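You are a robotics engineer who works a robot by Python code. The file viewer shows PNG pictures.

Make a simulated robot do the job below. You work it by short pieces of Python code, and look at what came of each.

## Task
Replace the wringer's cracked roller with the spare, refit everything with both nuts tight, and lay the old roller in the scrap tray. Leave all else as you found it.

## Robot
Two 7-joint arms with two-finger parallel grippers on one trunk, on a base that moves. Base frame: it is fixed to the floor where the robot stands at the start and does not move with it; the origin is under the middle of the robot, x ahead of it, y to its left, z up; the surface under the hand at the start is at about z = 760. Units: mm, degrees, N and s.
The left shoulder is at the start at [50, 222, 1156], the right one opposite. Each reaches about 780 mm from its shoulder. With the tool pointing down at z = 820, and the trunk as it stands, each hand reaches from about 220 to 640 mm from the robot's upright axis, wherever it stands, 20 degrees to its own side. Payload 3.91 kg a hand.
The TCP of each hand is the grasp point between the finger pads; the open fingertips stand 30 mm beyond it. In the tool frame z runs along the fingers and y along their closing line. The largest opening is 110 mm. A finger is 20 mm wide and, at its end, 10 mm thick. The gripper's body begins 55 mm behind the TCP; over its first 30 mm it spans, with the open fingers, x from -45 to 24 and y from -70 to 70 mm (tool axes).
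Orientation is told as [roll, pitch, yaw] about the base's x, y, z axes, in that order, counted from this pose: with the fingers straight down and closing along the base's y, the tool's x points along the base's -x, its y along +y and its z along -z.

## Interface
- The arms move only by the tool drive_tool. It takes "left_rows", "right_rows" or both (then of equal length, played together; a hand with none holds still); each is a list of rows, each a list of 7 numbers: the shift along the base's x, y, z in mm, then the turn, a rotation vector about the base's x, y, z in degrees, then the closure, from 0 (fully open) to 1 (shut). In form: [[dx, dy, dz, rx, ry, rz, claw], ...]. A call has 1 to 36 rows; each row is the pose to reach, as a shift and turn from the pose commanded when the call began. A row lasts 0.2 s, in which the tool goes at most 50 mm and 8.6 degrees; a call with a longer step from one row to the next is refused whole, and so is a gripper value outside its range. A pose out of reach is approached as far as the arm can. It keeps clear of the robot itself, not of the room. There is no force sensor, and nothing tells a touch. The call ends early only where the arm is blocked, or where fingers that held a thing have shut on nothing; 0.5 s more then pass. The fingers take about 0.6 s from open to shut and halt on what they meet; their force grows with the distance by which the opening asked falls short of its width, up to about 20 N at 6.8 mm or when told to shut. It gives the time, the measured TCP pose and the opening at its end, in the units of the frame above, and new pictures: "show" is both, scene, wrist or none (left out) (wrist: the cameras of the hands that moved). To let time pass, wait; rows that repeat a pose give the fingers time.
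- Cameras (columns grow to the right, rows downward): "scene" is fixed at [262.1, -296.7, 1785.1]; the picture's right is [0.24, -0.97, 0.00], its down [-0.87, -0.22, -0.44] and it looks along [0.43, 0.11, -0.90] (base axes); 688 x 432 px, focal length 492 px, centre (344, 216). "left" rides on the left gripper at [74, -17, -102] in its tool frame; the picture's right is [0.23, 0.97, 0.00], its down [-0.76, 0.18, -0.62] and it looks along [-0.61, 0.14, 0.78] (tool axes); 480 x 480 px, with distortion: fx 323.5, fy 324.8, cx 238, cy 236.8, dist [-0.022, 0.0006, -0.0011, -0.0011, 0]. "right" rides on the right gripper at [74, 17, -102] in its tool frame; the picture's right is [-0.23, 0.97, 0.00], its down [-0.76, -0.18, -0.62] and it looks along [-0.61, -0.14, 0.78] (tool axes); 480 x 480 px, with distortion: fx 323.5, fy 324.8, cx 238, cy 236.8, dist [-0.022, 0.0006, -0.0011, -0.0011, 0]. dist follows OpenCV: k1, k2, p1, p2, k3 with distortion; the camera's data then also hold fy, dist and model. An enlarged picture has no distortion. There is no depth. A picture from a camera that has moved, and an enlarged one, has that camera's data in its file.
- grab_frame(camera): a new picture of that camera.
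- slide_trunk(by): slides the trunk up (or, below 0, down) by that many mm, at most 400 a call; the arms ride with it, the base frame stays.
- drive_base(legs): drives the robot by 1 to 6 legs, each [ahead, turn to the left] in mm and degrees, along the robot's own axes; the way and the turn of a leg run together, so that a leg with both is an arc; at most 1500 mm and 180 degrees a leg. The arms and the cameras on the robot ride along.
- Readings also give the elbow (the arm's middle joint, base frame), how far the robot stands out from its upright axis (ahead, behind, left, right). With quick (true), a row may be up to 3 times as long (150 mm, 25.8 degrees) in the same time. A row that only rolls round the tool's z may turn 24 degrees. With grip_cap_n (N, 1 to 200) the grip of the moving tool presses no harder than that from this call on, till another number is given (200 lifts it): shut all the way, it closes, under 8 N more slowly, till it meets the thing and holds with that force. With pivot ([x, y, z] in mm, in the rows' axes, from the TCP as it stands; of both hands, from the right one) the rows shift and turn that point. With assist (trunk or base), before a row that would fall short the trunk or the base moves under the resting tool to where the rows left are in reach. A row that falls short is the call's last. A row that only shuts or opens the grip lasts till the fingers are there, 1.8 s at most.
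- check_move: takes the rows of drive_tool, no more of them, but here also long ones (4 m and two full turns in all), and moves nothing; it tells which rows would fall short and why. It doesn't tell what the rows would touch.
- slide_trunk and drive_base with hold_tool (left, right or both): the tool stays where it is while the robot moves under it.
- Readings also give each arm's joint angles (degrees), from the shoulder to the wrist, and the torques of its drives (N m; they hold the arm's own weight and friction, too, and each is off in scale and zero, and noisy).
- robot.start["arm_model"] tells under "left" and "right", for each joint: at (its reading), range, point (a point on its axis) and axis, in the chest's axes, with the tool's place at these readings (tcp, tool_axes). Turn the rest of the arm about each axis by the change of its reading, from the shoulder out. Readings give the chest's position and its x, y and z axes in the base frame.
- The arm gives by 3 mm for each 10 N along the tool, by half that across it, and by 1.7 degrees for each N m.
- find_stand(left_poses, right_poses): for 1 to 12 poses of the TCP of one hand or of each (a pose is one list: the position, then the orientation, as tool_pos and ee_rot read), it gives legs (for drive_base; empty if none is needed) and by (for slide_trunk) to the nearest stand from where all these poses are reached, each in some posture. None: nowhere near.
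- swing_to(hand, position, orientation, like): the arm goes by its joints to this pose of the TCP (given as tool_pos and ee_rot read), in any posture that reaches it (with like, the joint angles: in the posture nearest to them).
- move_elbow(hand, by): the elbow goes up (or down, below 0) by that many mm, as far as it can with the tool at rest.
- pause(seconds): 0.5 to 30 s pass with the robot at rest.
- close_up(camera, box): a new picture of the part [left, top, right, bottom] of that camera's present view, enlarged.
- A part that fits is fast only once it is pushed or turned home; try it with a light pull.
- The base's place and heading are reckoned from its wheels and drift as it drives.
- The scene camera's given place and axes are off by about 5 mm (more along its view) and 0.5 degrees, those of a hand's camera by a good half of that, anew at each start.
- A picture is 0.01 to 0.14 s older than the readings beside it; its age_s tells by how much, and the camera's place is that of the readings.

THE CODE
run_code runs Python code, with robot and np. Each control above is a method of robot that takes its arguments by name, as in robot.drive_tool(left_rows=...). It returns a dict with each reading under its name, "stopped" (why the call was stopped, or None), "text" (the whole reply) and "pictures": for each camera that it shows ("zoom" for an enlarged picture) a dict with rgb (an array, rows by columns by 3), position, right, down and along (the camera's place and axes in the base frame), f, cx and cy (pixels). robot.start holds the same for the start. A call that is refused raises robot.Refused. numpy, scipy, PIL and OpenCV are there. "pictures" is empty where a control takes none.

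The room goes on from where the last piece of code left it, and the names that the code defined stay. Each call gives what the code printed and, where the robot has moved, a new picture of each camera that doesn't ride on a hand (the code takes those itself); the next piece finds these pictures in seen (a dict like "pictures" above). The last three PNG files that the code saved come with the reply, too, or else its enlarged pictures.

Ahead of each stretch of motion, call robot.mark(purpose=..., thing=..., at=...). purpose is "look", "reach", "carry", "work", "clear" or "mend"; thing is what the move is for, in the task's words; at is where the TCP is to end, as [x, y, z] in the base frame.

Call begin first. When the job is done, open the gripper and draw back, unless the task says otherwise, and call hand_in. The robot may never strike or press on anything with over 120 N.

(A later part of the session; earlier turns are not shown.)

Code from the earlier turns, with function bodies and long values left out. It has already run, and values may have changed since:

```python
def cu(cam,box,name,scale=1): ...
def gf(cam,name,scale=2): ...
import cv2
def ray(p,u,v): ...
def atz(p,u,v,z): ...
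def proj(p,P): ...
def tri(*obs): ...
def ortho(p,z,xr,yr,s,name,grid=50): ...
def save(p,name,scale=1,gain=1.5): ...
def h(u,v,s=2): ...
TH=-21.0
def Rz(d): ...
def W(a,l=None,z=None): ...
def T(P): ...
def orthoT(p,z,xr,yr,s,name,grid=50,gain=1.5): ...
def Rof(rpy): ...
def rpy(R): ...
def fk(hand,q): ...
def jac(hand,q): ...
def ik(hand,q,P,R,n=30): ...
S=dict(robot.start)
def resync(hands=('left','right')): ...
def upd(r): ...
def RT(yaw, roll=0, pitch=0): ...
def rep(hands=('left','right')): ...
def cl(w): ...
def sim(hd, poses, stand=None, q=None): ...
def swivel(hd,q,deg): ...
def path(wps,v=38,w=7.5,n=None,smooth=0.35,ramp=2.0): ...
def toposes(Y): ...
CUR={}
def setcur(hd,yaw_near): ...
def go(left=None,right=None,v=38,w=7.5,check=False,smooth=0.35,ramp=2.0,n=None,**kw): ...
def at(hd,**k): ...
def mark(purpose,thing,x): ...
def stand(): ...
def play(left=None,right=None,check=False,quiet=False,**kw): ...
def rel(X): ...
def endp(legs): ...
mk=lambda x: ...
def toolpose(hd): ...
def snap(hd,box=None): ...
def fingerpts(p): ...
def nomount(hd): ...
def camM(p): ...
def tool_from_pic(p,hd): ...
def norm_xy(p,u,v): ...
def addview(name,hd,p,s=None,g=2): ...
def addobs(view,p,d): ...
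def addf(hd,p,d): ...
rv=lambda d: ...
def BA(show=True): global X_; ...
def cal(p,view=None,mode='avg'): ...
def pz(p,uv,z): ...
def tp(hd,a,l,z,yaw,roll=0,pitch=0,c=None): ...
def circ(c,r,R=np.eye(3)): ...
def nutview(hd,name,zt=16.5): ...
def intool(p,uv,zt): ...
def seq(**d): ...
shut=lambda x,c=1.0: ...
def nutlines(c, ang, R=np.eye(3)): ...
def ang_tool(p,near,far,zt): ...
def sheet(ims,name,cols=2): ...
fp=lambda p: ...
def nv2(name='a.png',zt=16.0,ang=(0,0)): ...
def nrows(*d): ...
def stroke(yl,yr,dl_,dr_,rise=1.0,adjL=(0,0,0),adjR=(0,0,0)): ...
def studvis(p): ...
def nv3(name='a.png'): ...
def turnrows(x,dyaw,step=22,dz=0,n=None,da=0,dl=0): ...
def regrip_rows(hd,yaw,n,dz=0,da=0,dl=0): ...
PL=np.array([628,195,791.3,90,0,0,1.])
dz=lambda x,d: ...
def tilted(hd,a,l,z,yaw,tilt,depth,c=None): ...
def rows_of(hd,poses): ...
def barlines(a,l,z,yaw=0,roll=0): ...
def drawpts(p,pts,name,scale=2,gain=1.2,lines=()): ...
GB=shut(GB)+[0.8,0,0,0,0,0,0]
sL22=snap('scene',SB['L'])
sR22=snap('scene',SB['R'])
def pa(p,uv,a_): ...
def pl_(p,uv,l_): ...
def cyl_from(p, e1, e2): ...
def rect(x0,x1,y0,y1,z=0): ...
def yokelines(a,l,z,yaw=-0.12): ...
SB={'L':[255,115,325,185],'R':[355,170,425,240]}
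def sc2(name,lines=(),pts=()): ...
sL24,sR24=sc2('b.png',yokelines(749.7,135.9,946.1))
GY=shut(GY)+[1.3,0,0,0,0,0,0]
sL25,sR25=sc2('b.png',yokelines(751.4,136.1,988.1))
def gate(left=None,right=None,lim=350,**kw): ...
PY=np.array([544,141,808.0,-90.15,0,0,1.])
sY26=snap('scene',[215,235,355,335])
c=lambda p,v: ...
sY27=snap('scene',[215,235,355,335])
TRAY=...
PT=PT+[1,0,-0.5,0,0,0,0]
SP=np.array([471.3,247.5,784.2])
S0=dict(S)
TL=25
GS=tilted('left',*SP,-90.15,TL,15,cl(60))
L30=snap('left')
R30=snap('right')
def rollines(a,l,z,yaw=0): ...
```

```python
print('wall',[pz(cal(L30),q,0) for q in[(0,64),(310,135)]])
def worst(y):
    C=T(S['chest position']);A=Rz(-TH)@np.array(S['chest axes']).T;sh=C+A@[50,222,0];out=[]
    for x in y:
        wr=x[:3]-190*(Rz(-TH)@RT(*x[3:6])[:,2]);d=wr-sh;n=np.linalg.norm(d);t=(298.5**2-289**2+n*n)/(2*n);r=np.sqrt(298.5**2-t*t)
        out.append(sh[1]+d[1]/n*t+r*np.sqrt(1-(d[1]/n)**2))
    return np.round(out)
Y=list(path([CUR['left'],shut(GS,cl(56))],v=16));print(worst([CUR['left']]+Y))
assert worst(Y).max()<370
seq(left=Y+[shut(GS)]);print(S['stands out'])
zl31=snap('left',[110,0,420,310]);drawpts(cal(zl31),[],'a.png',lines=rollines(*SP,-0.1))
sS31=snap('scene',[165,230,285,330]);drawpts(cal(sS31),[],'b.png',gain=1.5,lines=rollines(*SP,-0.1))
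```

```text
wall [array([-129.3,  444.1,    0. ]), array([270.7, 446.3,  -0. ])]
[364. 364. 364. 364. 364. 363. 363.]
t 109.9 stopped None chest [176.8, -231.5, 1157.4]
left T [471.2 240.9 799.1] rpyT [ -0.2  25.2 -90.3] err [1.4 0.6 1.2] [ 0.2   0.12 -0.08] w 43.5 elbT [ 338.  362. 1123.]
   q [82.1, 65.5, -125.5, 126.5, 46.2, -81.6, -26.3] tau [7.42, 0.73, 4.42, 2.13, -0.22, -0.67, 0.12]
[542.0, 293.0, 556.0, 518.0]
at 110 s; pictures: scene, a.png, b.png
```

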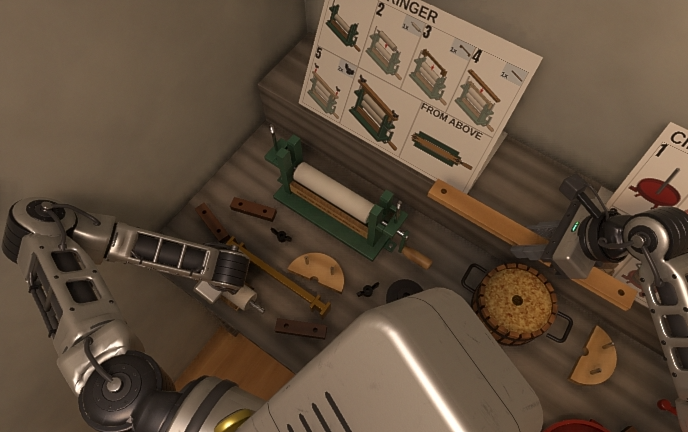

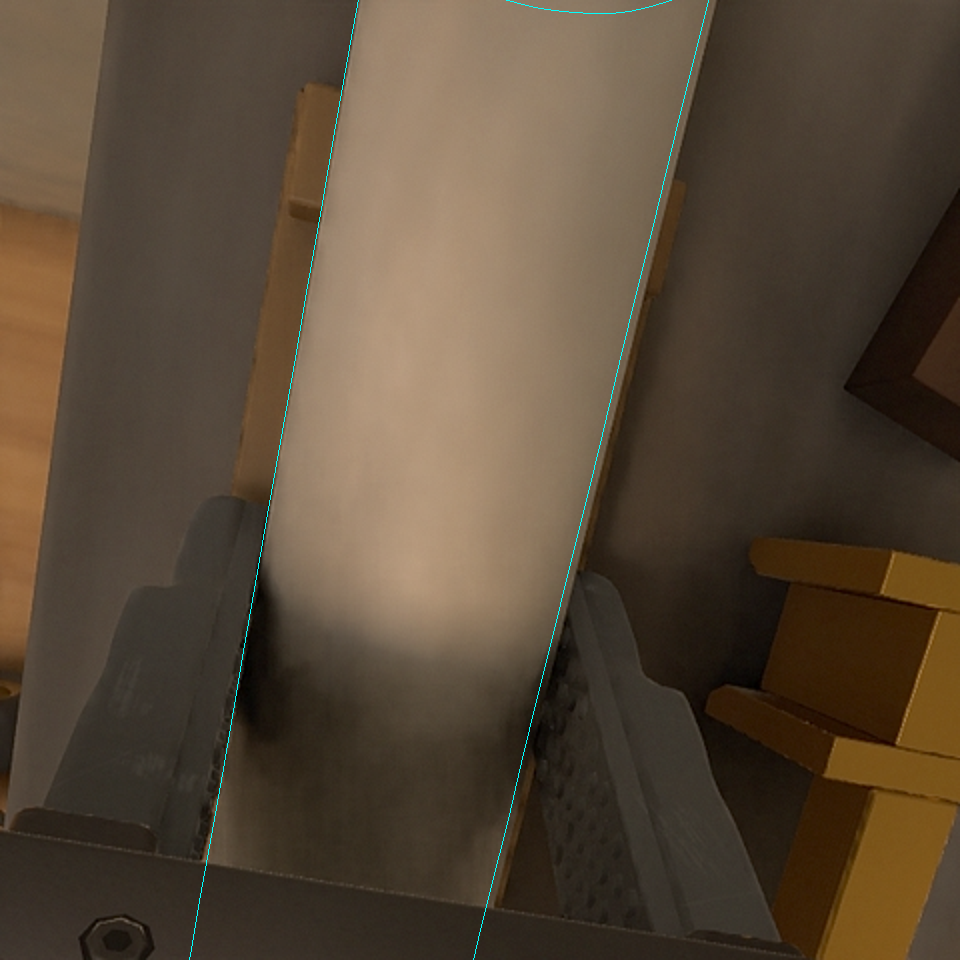

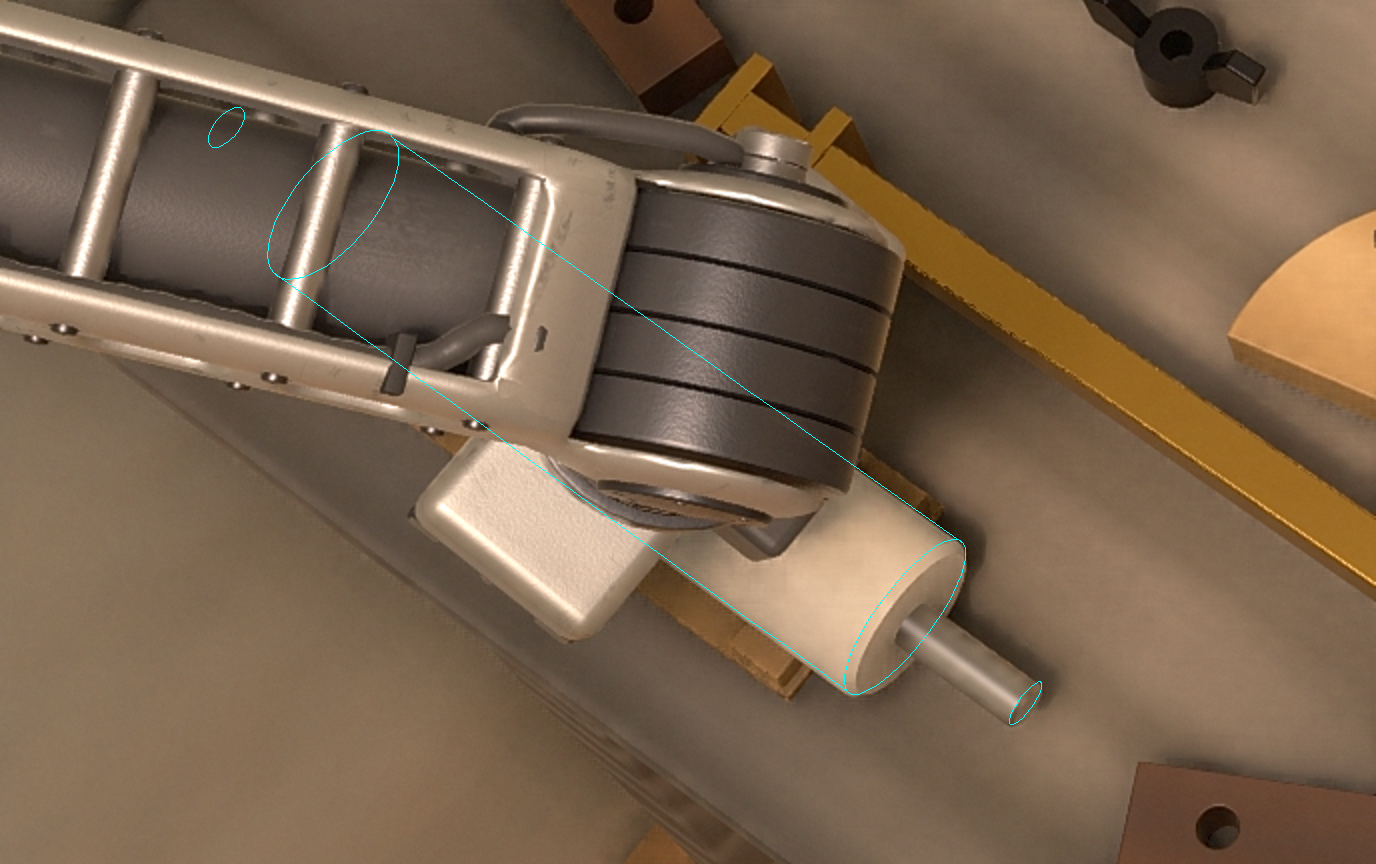

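```python
rp=lambda a,l,z:tilted('left',a,l,z,-90.15,TL,15,1.0)
mark('carry','spare roller',rp(751.5,136.1,896.5))
wp=[rp(471.3,247.5,805),rp(480,215,862),rp(620,145,940),rp(700,136.1,965),rp(751.5,136.1,960),rp(751.5,136.1,943)]
print(worst(path([CUR['left']]+wp)).max())
gate(left=wp,v=[14,28,38,38,22,10],lim=366)
sL32,sR32=sc2('b.png',rollines(751.5,136.1,943,-0.12))
zl32=snap('left',[110,0,420,310]);drawpts(cal(zl32),[],'a.png',lines=rollines(751.5,136.1,943,-0.12))
```

```text
365.0
predicted left elbow l 363.0
17 rows: every row is in reach
t 113.6 stopped None chest [177.1, -231.5, 1157.3]
left T [750.5 130.3 957.7] rpyT [ -0.3  25.2 -90.3] err [0.5 1.5 1. ] [ 0.2   0.21 -0.04] w 43.5 elbT [ 516.  214. 1178.]
   q [94.7, 19.9, -103.7, 71.2, 78.8, -96.2, -50.7] tau [17.5, 0.23, 6.69, -1.03, -0.68, -0.49, 0.02]
at 114 s; pictures: scene, b.png, a.png
```

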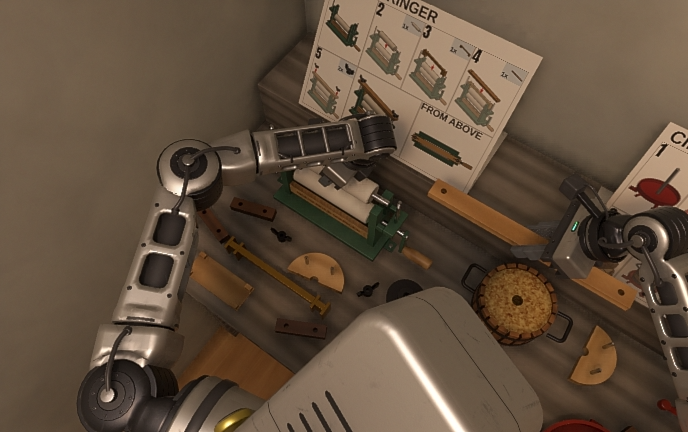

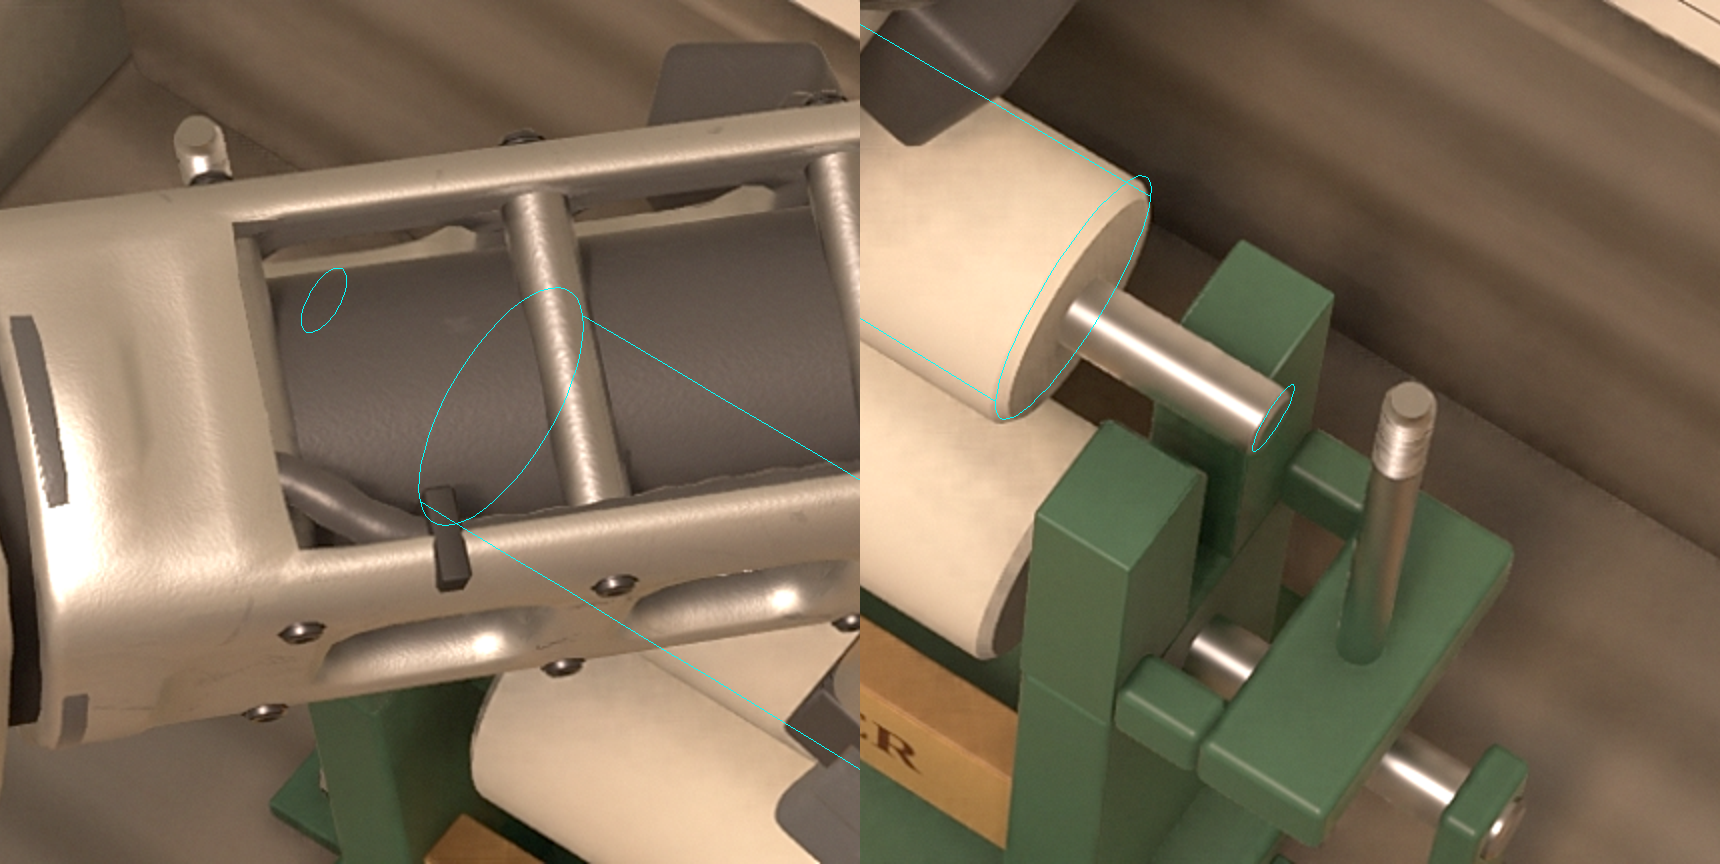

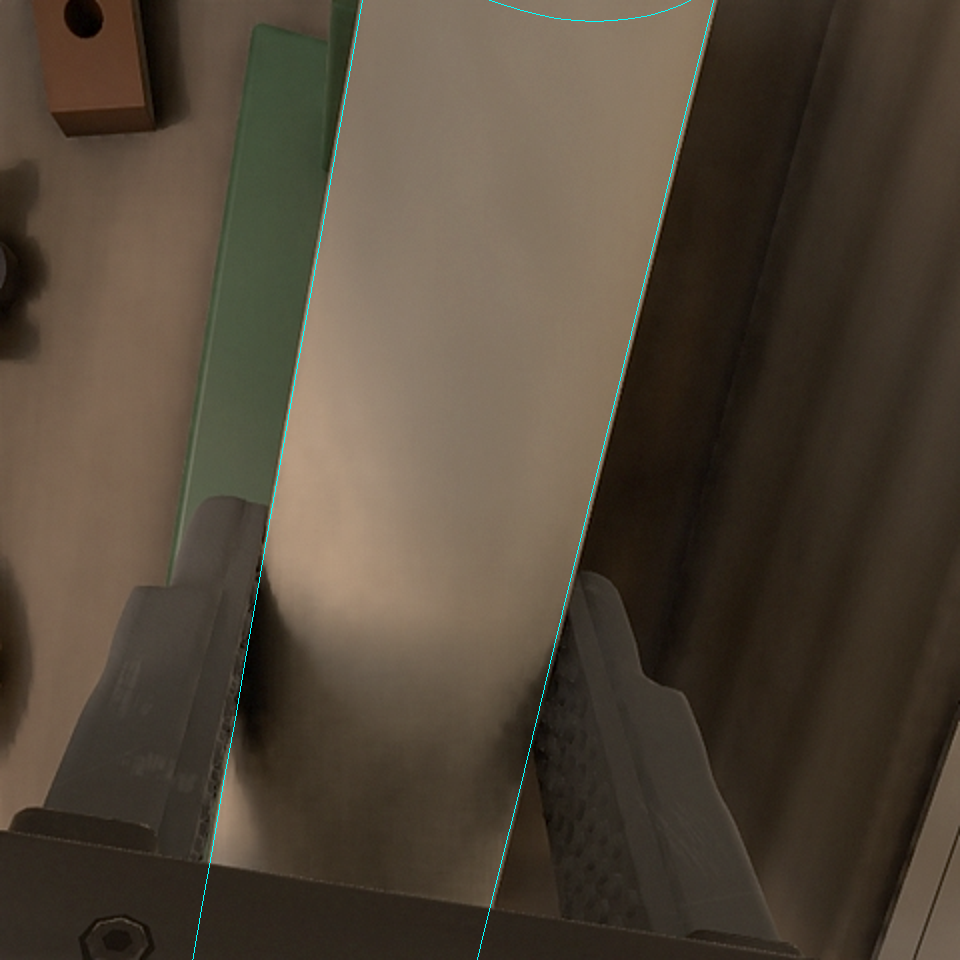

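```python
US=rp(751.9,136.0,896.3)
gate(left=[rp(751.9,136.0,938),US],v=7)
sL33,sR33=sc2('b.png',rollines(751.4,136.1,896.5,-0.12))
zl33=snap('left');drawpts(cal(zl33),[],'a.png',lines=rollines(751.5,136.1,896.5,-0.12))
```

```text
predicted left elbow l 213.0
9 rows: every row is in reach
t 115.6 stopped None chest [176.7, -231.4, 1157.4]
left T [751.9 130.1 911.7] rpyT [ -0.1  25.1 -90.3] err [1.5 1.3 1.7] [ 0.1   0.03 -0.12] w 43.5 elbT [ 519.  206. 1150.]
   q [89.8, 18.9, -104.7, 69.0, 75.7, -92.2, -49.9] tau [15.6, 0.27, 5.81, 0.27, -0.37, -0.37, 0.1]
at 116 s; pictures: scene, b.png, a.png
```

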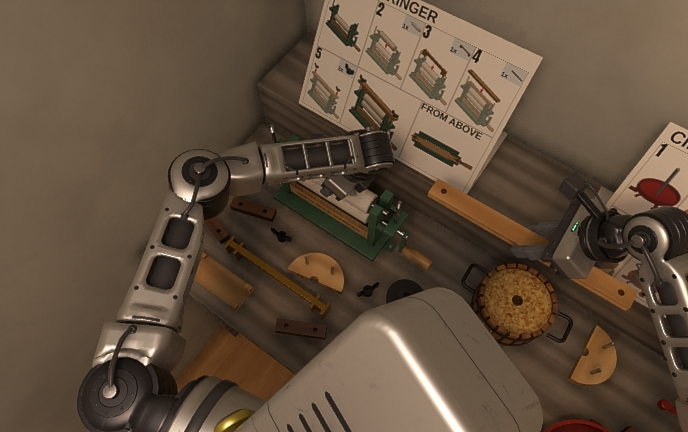

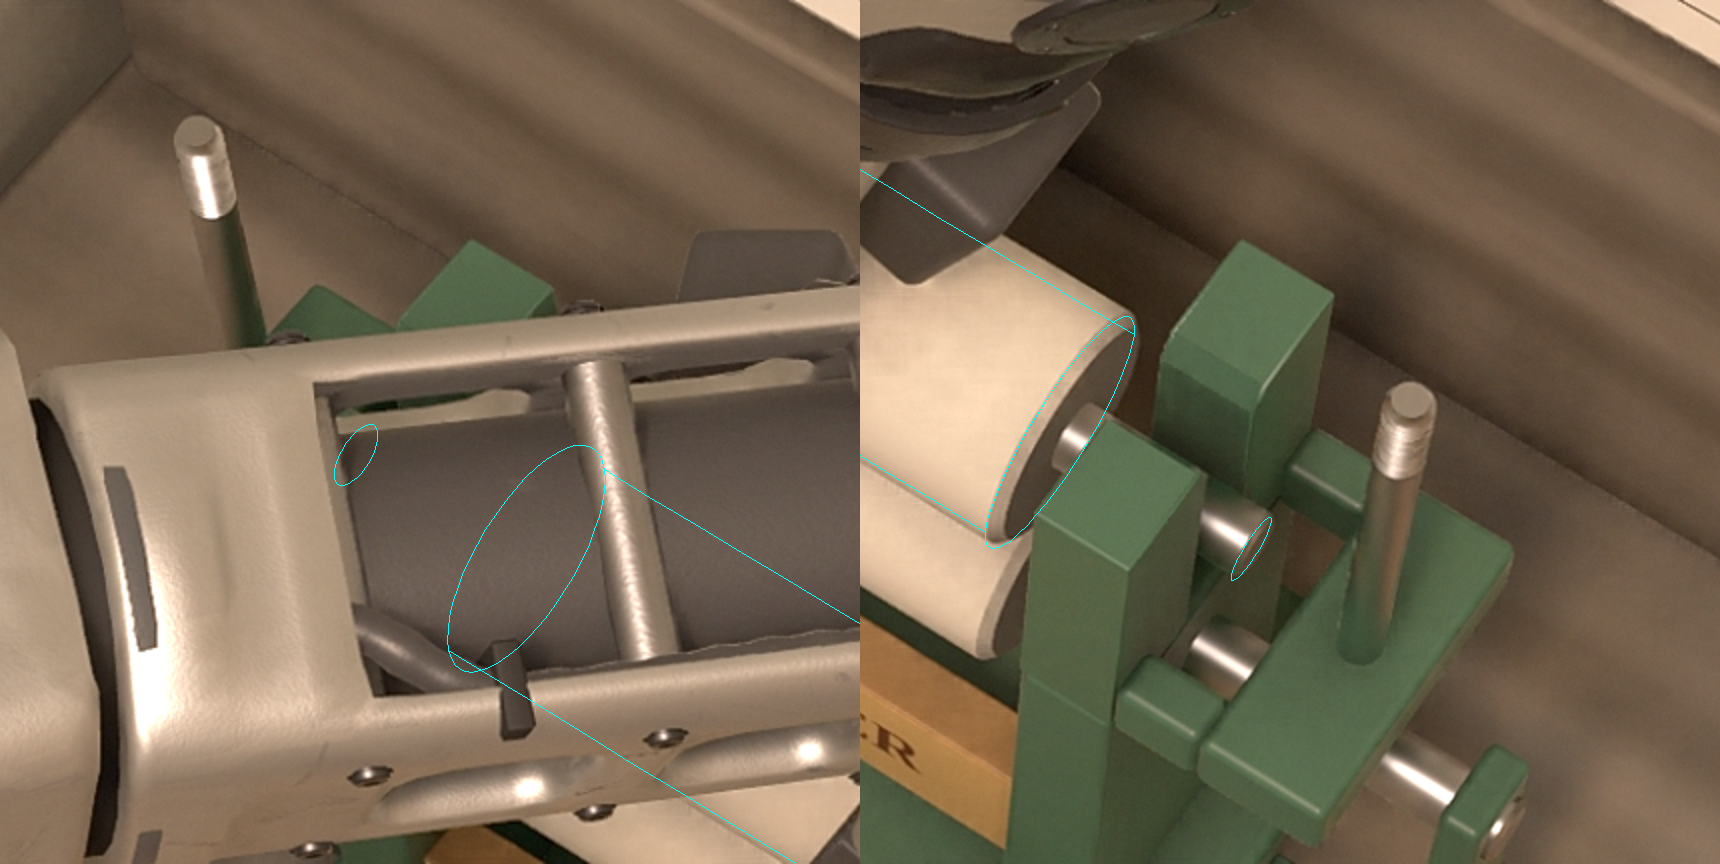

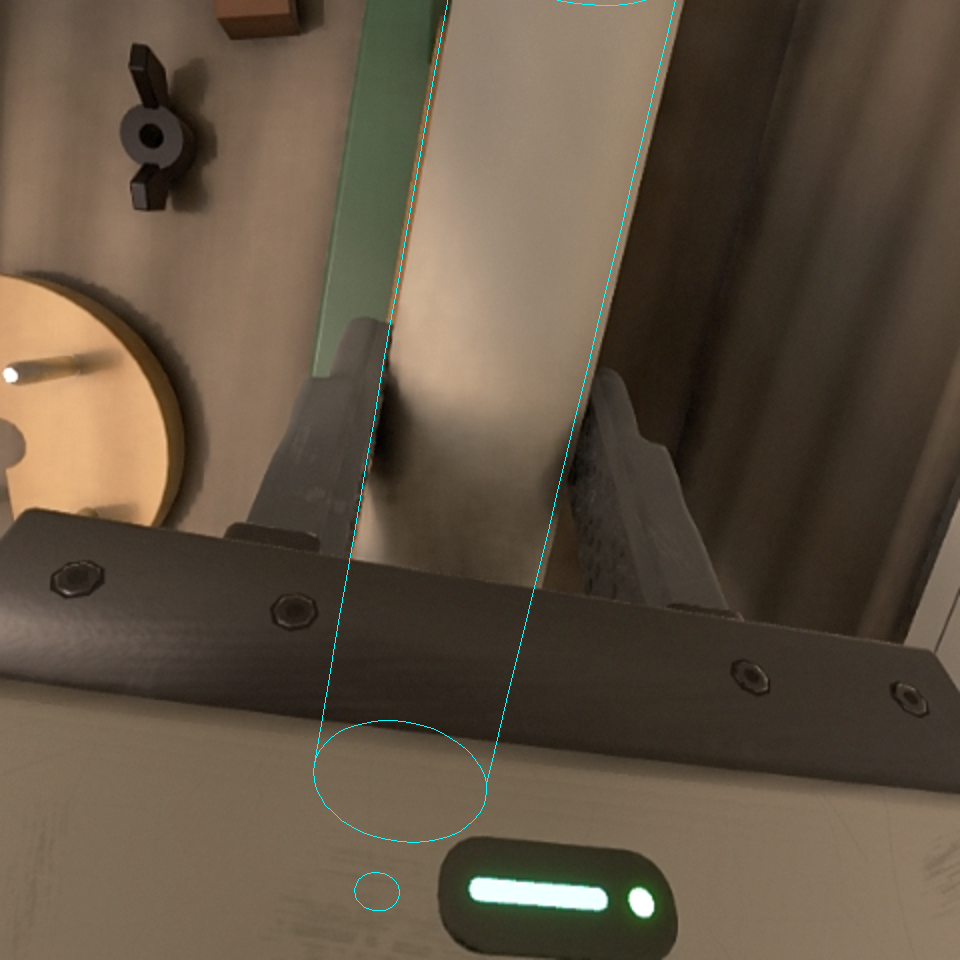

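```python
mark('clear','spare roller',dz(US,55))
seq(left=[shut(US,cl(58))],quiet=True)
PY2=shut(dz(PY,0.4),cl(25))
mark('reach','yoke',PY2)
gate(left=[at('left',z=968),[670,135,965,-90.15,14,0,cl(45)],[560,141,880,-90.15,0,0,cl(25)],dz(PY2,40),PY2],v=[22,35,38,28,13],lim=355)
sL34,sR34=sc2('b.png',rollines(751.4,136.1,896.5,-0.12))
zl34=snap('left',[60,0,420,360]);drawpts(cal(zl34),[],'a.png',lines=yokelines(545.5,141.9,800.8))
sY34=snap('scene',[215,235,355,335])
def shift(p,q,box):
    g=lambda x:cv2.cvtColor(np.asarray(x['rgb']).astype(np.uint8),cv2.COLOR_RGB2GRAY).astype(np.float32)
    l,t,r,b=[int(x/2) for x in box];m=cv2.matchTemplate(g(q),g(p)[t:b,l:r],cv2.TM_CCOEFF_NORMED);y,x=np.unravel_index(m.argmax(),m.shape)
    sub=lambda a,b,c:(a-c)/(2*(a-2*b+c))
    return round(2*(x+sub(*m[y,x-1:x+2])-l),1),round(2*(y+sub(*m[y-1:y+2,x])-t),1),round(float(m.max()),2)
print('hand',shift(sY27,sY34,(320,260,560,480)),shift(sY26,sY34,(320,260,560,480)),'yoke',shift(sY26,sY34,(890,500,1100,730)))
```

```text
predicted left elbow l 350.0
15 rows: every row is in reach
t 119.6 stopped None chest [175.2, -230.5, 1156.8]
left T [545.  141.1 806.6] rpyT [  0.    0.1 -90.2] err [ 1.   0.1 -1.8] [ 0.1  -0.   -0.05] w 25.7 elbT [ 373.  342. 1109.]
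   q [76.7, 57.4, -107.3, 117.3, 69.2, -68.7, -36.3] tau [9.59, 2.03, 5.52, 1.93, -0.01, 0.06, -0.04]
hand (np.float64(0.3), np.float64(3.8), 0.83) (np.float64(1.6), np.float64(4.9), 0.82) yoke (np.float64(0.0), np.float64(-0.0), 0.99)
at 120 s; pictures: scene, b.png, a.png
```

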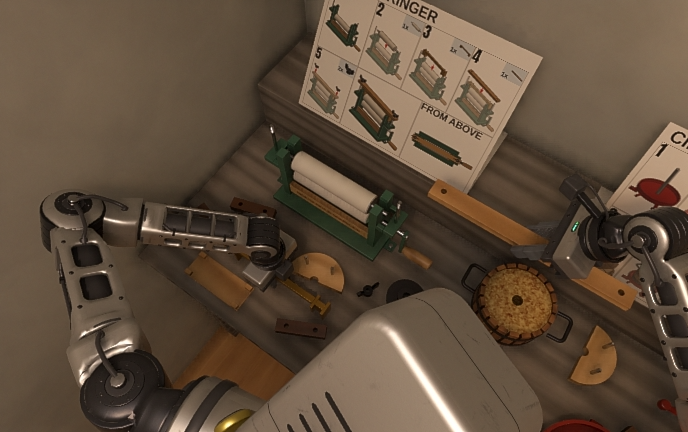

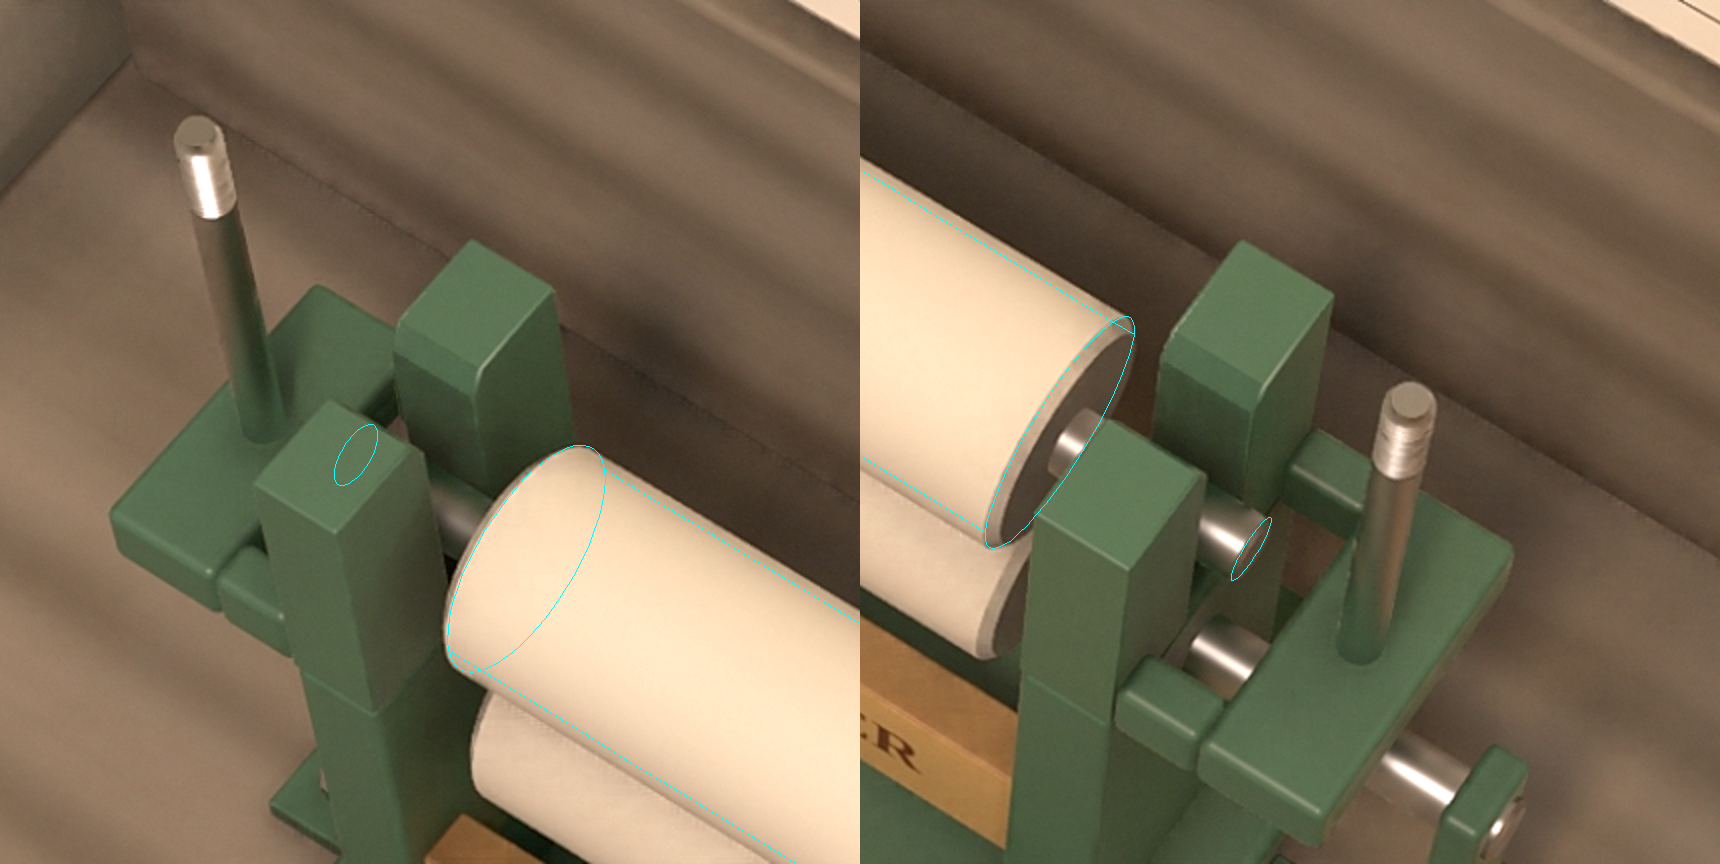

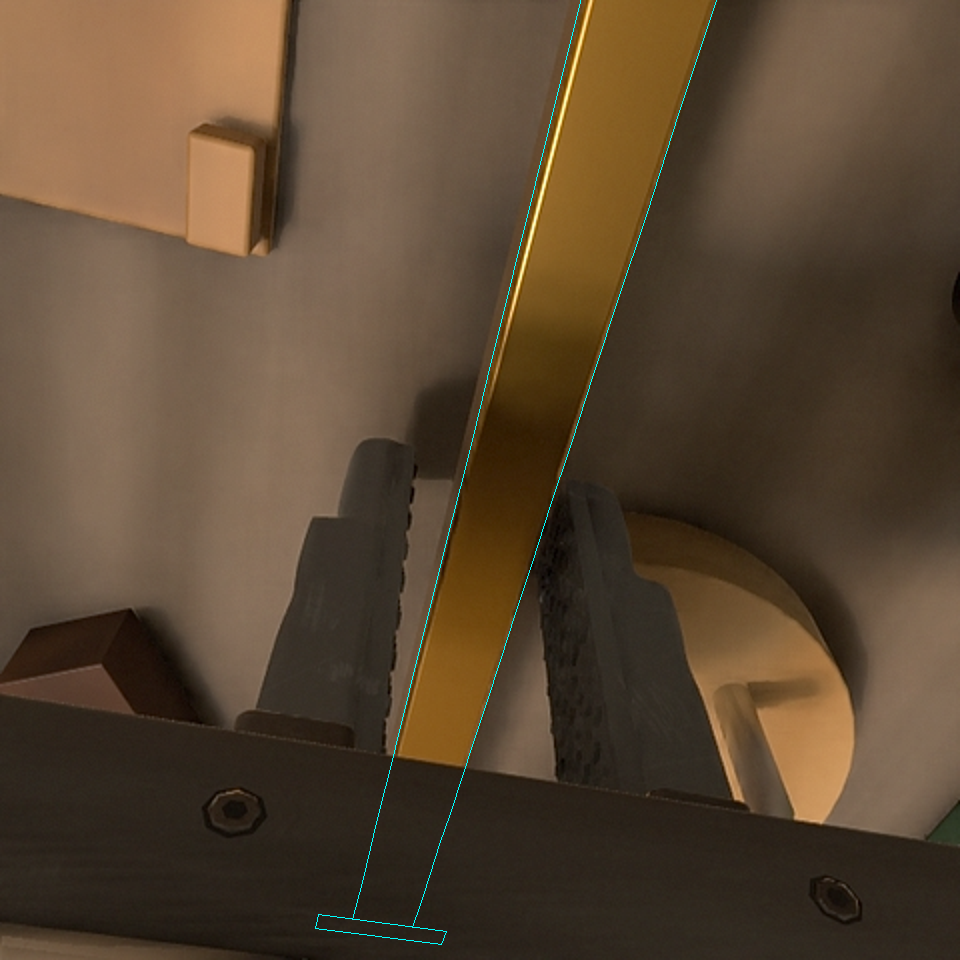

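```python
x=PY2+[0.6,0,0,0,0,0,0]
seq(left=[shut(x,cl(19)),shut(x)])
assert 12<S['left_width']<15
mark('carry','yoke',GY)
gate(left=[at('left',dz=15),at('left',dz=50),at('left',a=600,l=139,z=935),dz(GY,58)+[-55,0,0,0,0,0,0],dz(GY,55),dz(GY,42)],v=[10,22,38,38,22,9],lim=355)
sL35,sR35=sc2('b.png',yokelines(751.4,136.1,986.6))
print(shift(sR25,sR35,(600,190,750,440)),shift(sR25,sR35,(460,100,610,330)),shift(sL25,sL35,(610,190,770,420)))
```

```text
t 120.6 stopped None chest [175.1, -230.4, 1156.8]
left T [545.4 141.6 808.9] rpyT [  0.    0.1 -90.2] err [0.8 0.6 0.5] [ 0.1  -0.   -0.05] w 13.8 elbT [ 373.  342. 1109.]
   q [76.7, 57.4, -107.3, 117.2, 69.4, -68.7, -36.5] tau [9.69, 1.77, 5.56, 1.54, -0.13, 0.11, -0.01]
predicted left elbow l 350.0
15 rows: every row is in reach
t 124.1 stopped None chest [175.6, -230.4, 1156.5]
left T [752.  135.9 996.8] rpyT [ -0.1   0.1 -90.2] err [2.1 0.8 1.2] [ 0.1   0.1  -0.05] w 13.8 elbT [ 488.  254. 1180.]
   q [95.5, 30.0, -93.8, 69.9, 94.8, -90.8, -61.6] tau [18.01, 0.14, 7.94, -0.39, 0.0, -0.02, 0.02]
(np.float64(1.3), np.float64(-9.5), 0.97) (np.float64(1.1), np.float64(-9.5), 0.96) (np.float64(68.1), np.float64(29.9), 0.69)
at 124 s; pictures: scene, b.png
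```

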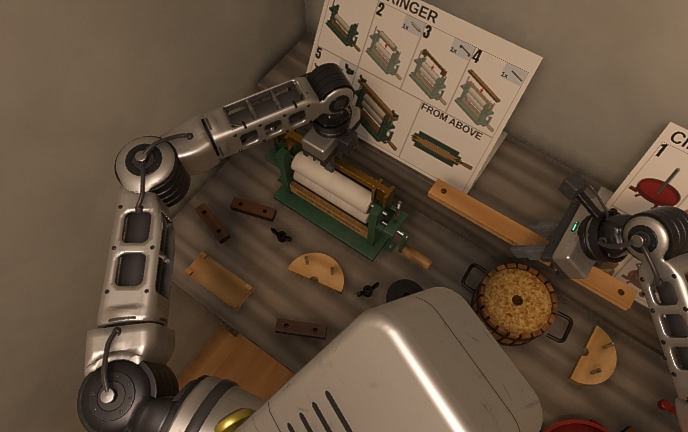

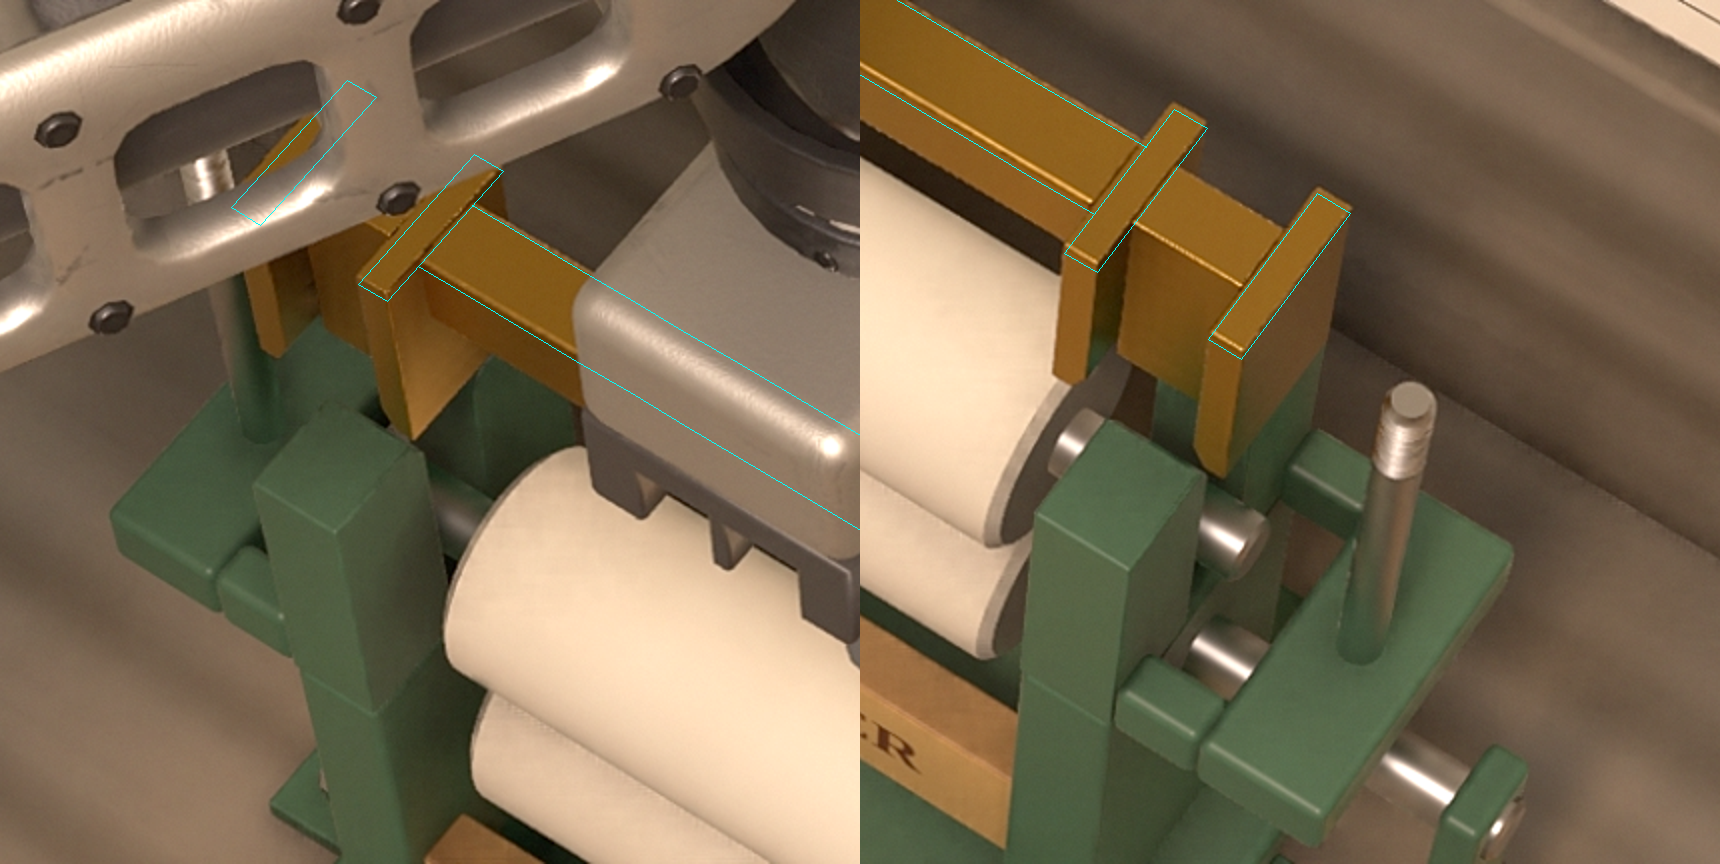

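```python
gate(left=[dz(GY,22),dz(GY,-1.0)],v=[5,7])
sL36,sR36=sc2('b.png',yokelines(751.4,136.1,946.1))
print(shift(sR24,sR36,(590,320,730,560)))
```

```text
predicted left elbow l 257.0
10 rows: every row is in reach
t 126.3 stopped None chest [175.6, -230.4, 1156.6]
left T [750.2 137.1 953.5] rpyT [  0.    0.1 -90.2] err [0.3 2.  0.9] [ 0.1  -0.   -0.05] w 13.8 elbT [ 490.  257. 1160.]
   q [91.1, 30.3, -94.5, 70.4, 92.1, -86.6, -61.3] tau [16.97, 0.63, 7.62, 0.13, 0.0, -0.11, -0.05]
(np.float64(-1.8), np.float64(-4.7), 0.97)
at 126 s; pictures: scene, b.png
```

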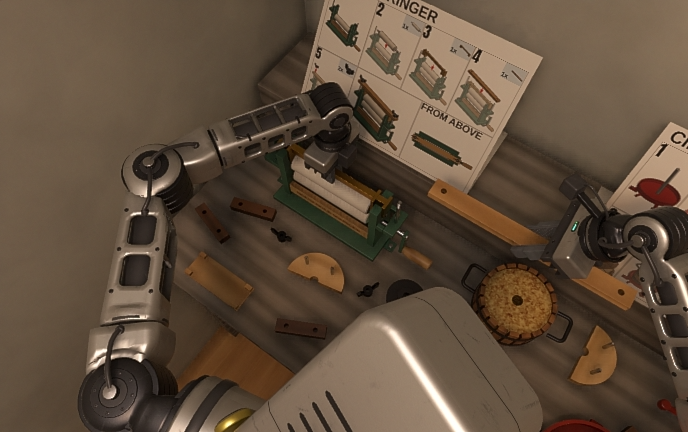

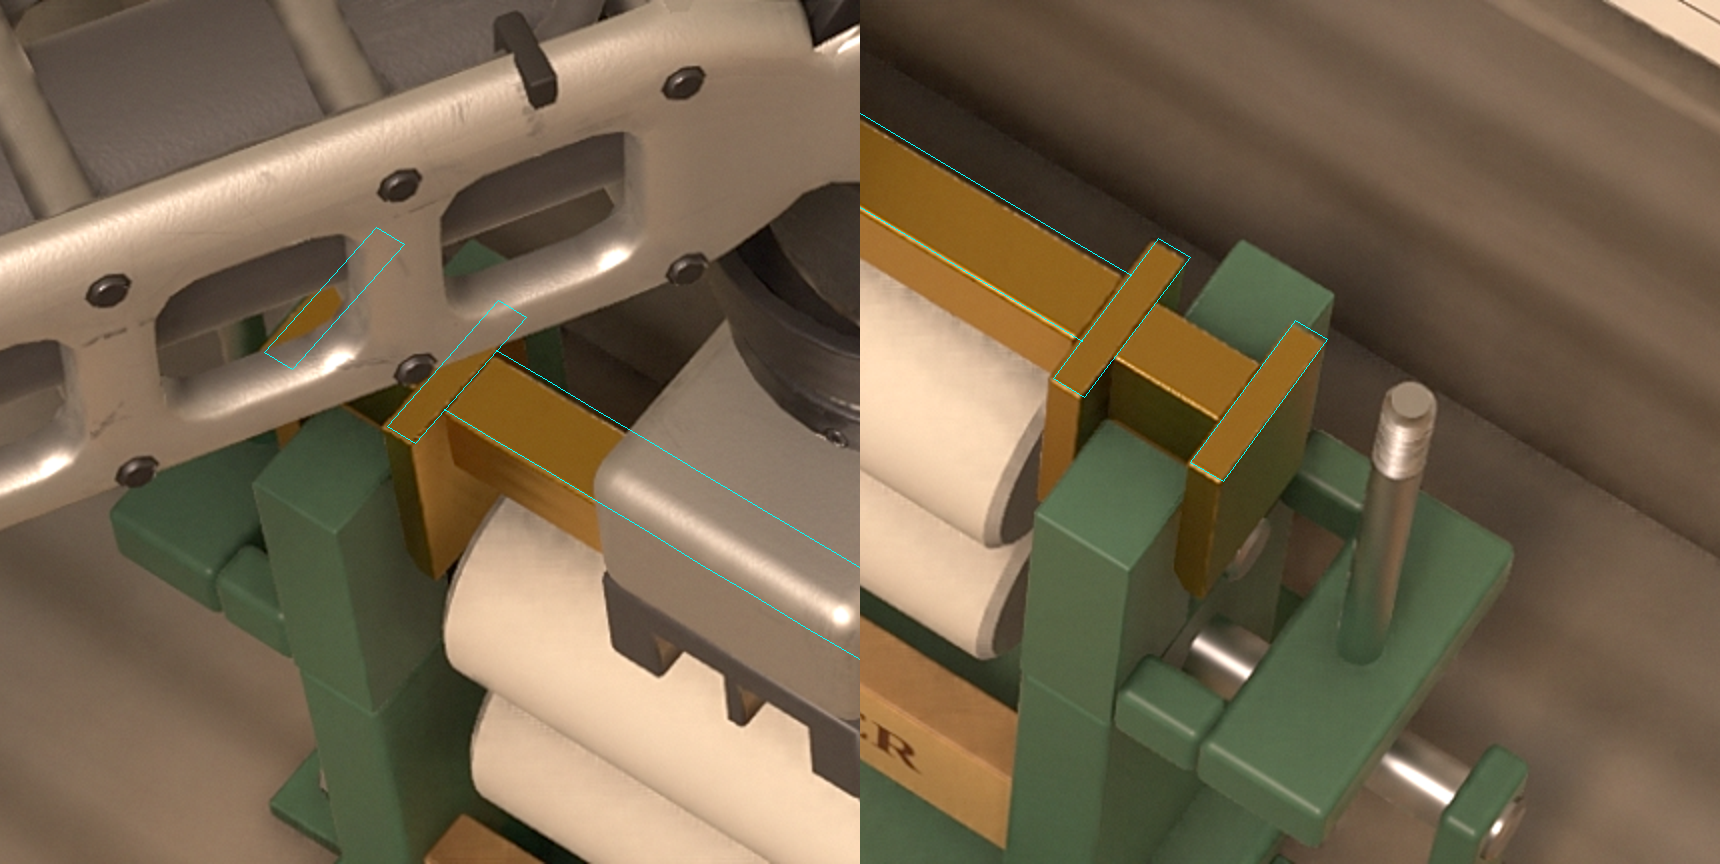

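```python
mark('work','yoke',dz(GY,-3.5))
go(left=[dz(GY,-3.5)+[0.3,-0.3,0,0,0,0,0]],v=3)
sR37=snap('scene',SB['R']);print(shift(sR24,sR37,(590,320,730,560)))
assert S['left_joint torques'][0]<15.5
mark('clear','yoke',dz(GY,50))
seq(left=[at('left',dz=1.5,c=cl(30))]*2,quiet=True)
PL2=shut(dz(PL,-0.4),cl(36))
mark('carry','top bar',dz(GB,34))
wl=[at('left',z=1005),[655,175,1005,-35,0,0,cl(36)],[628,195,900,55,0,0,cl(36)],dz(PL2,45),PL2]
YL=path([CUR['left']]+wl,v=[22,35,35,30,14],w=8.3)
YR=path([CUR['right'],dz(GB,52)+[0,-25,0,0,0,0,0],dz(GB,46),dz(GB,34)],v=[34,18,8])
YR=np.array([CUR['right']]*(len(YL)-len(YR))+list(YR));print(len(YL),max(x[2][1] for x in sim('left',toposes(YL))),worst(YL).max())
r=play(left=toposes(YL),right=toposes(YR),check=True); assert 'every row' in r['text']
seq(left=YL,right=YR)
SB0={'L':[245,108,315,178],'R':[360,182,440,262]}
def barcheck(z,name='c.png'):
    ps=[snap('scene',SB0[k]) for k in 'LR']
    sheet([drawpts(cal(p),[],None,2,1.5,barlines(751.4,136.2,z,-0.1)).crop((300,0,1000,700)) for p in ps],name);return ps
sL38,sR38=barcheck(993.6);print(shift(sL22,sL38,(390,135,610,230)),shift(sR22,sR38,(660,240,790,340)))
zl38=nutview('left','a.png',16.1)
```

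```text
t 127.0 stopped None chest [175.0, -230.2, 1156.7]
left T [750.2 137.1 953.5] rpyT [  0.    0.1 -90.2] err [0.  2.3 3.4] [ 0.1  -0.   -0.05] w 13.8 elbT [ 488.  256. 1161.]
   q [91.0, 30.2, -94.4, 70.2, 92.0, -86.6, -61.4] tau [14.33, -0.42, 6.03, 0.4, 0.38, 0.24, 0.0]
(np.float64(-2.3), np.float64(-4.1), 0.98)
30 341.0 342.0
30 rows: every row is in reach
t 133.9 stopped None chest [176.2, -229.7, 1156.2]
left T [628.7 195.8 790.8] rpyT [ 0.3  0.2 89.8] err [ 0.7  0.8 -0.1] [-0.2  0.3 -0.2] w 35.8 elbT [ 403.  324. 1105.]
   q [76.9, 50.7, -105.7, 92.8, 79.8, -65.0, 124.3] tau [11.88, 1.74, 6.07, 1.04, -0.02, 0.06, 0.02]
right T [ 750.   126.2 1001.5] rpyT [  0.2  33.  -90.1] err [-1.7  0.2  0.5] [-0.   -0.22 -0.13] w 32.0 elbT [ 603. -226. 1137.]
   q [85.2, -12.2, -77.1, 41.1, -88.3, 66.1, -29.2] tau [16.52, -0.64, 2.73, 2.59, 0.31, -0.62, -0.09]
(np.float64(-4.6), np.float64(5.9), 0.97) (np.float64(0.2), np.float64(1.4), 0.98)
at 134 s; pictures: scene, c.png, a.png
```

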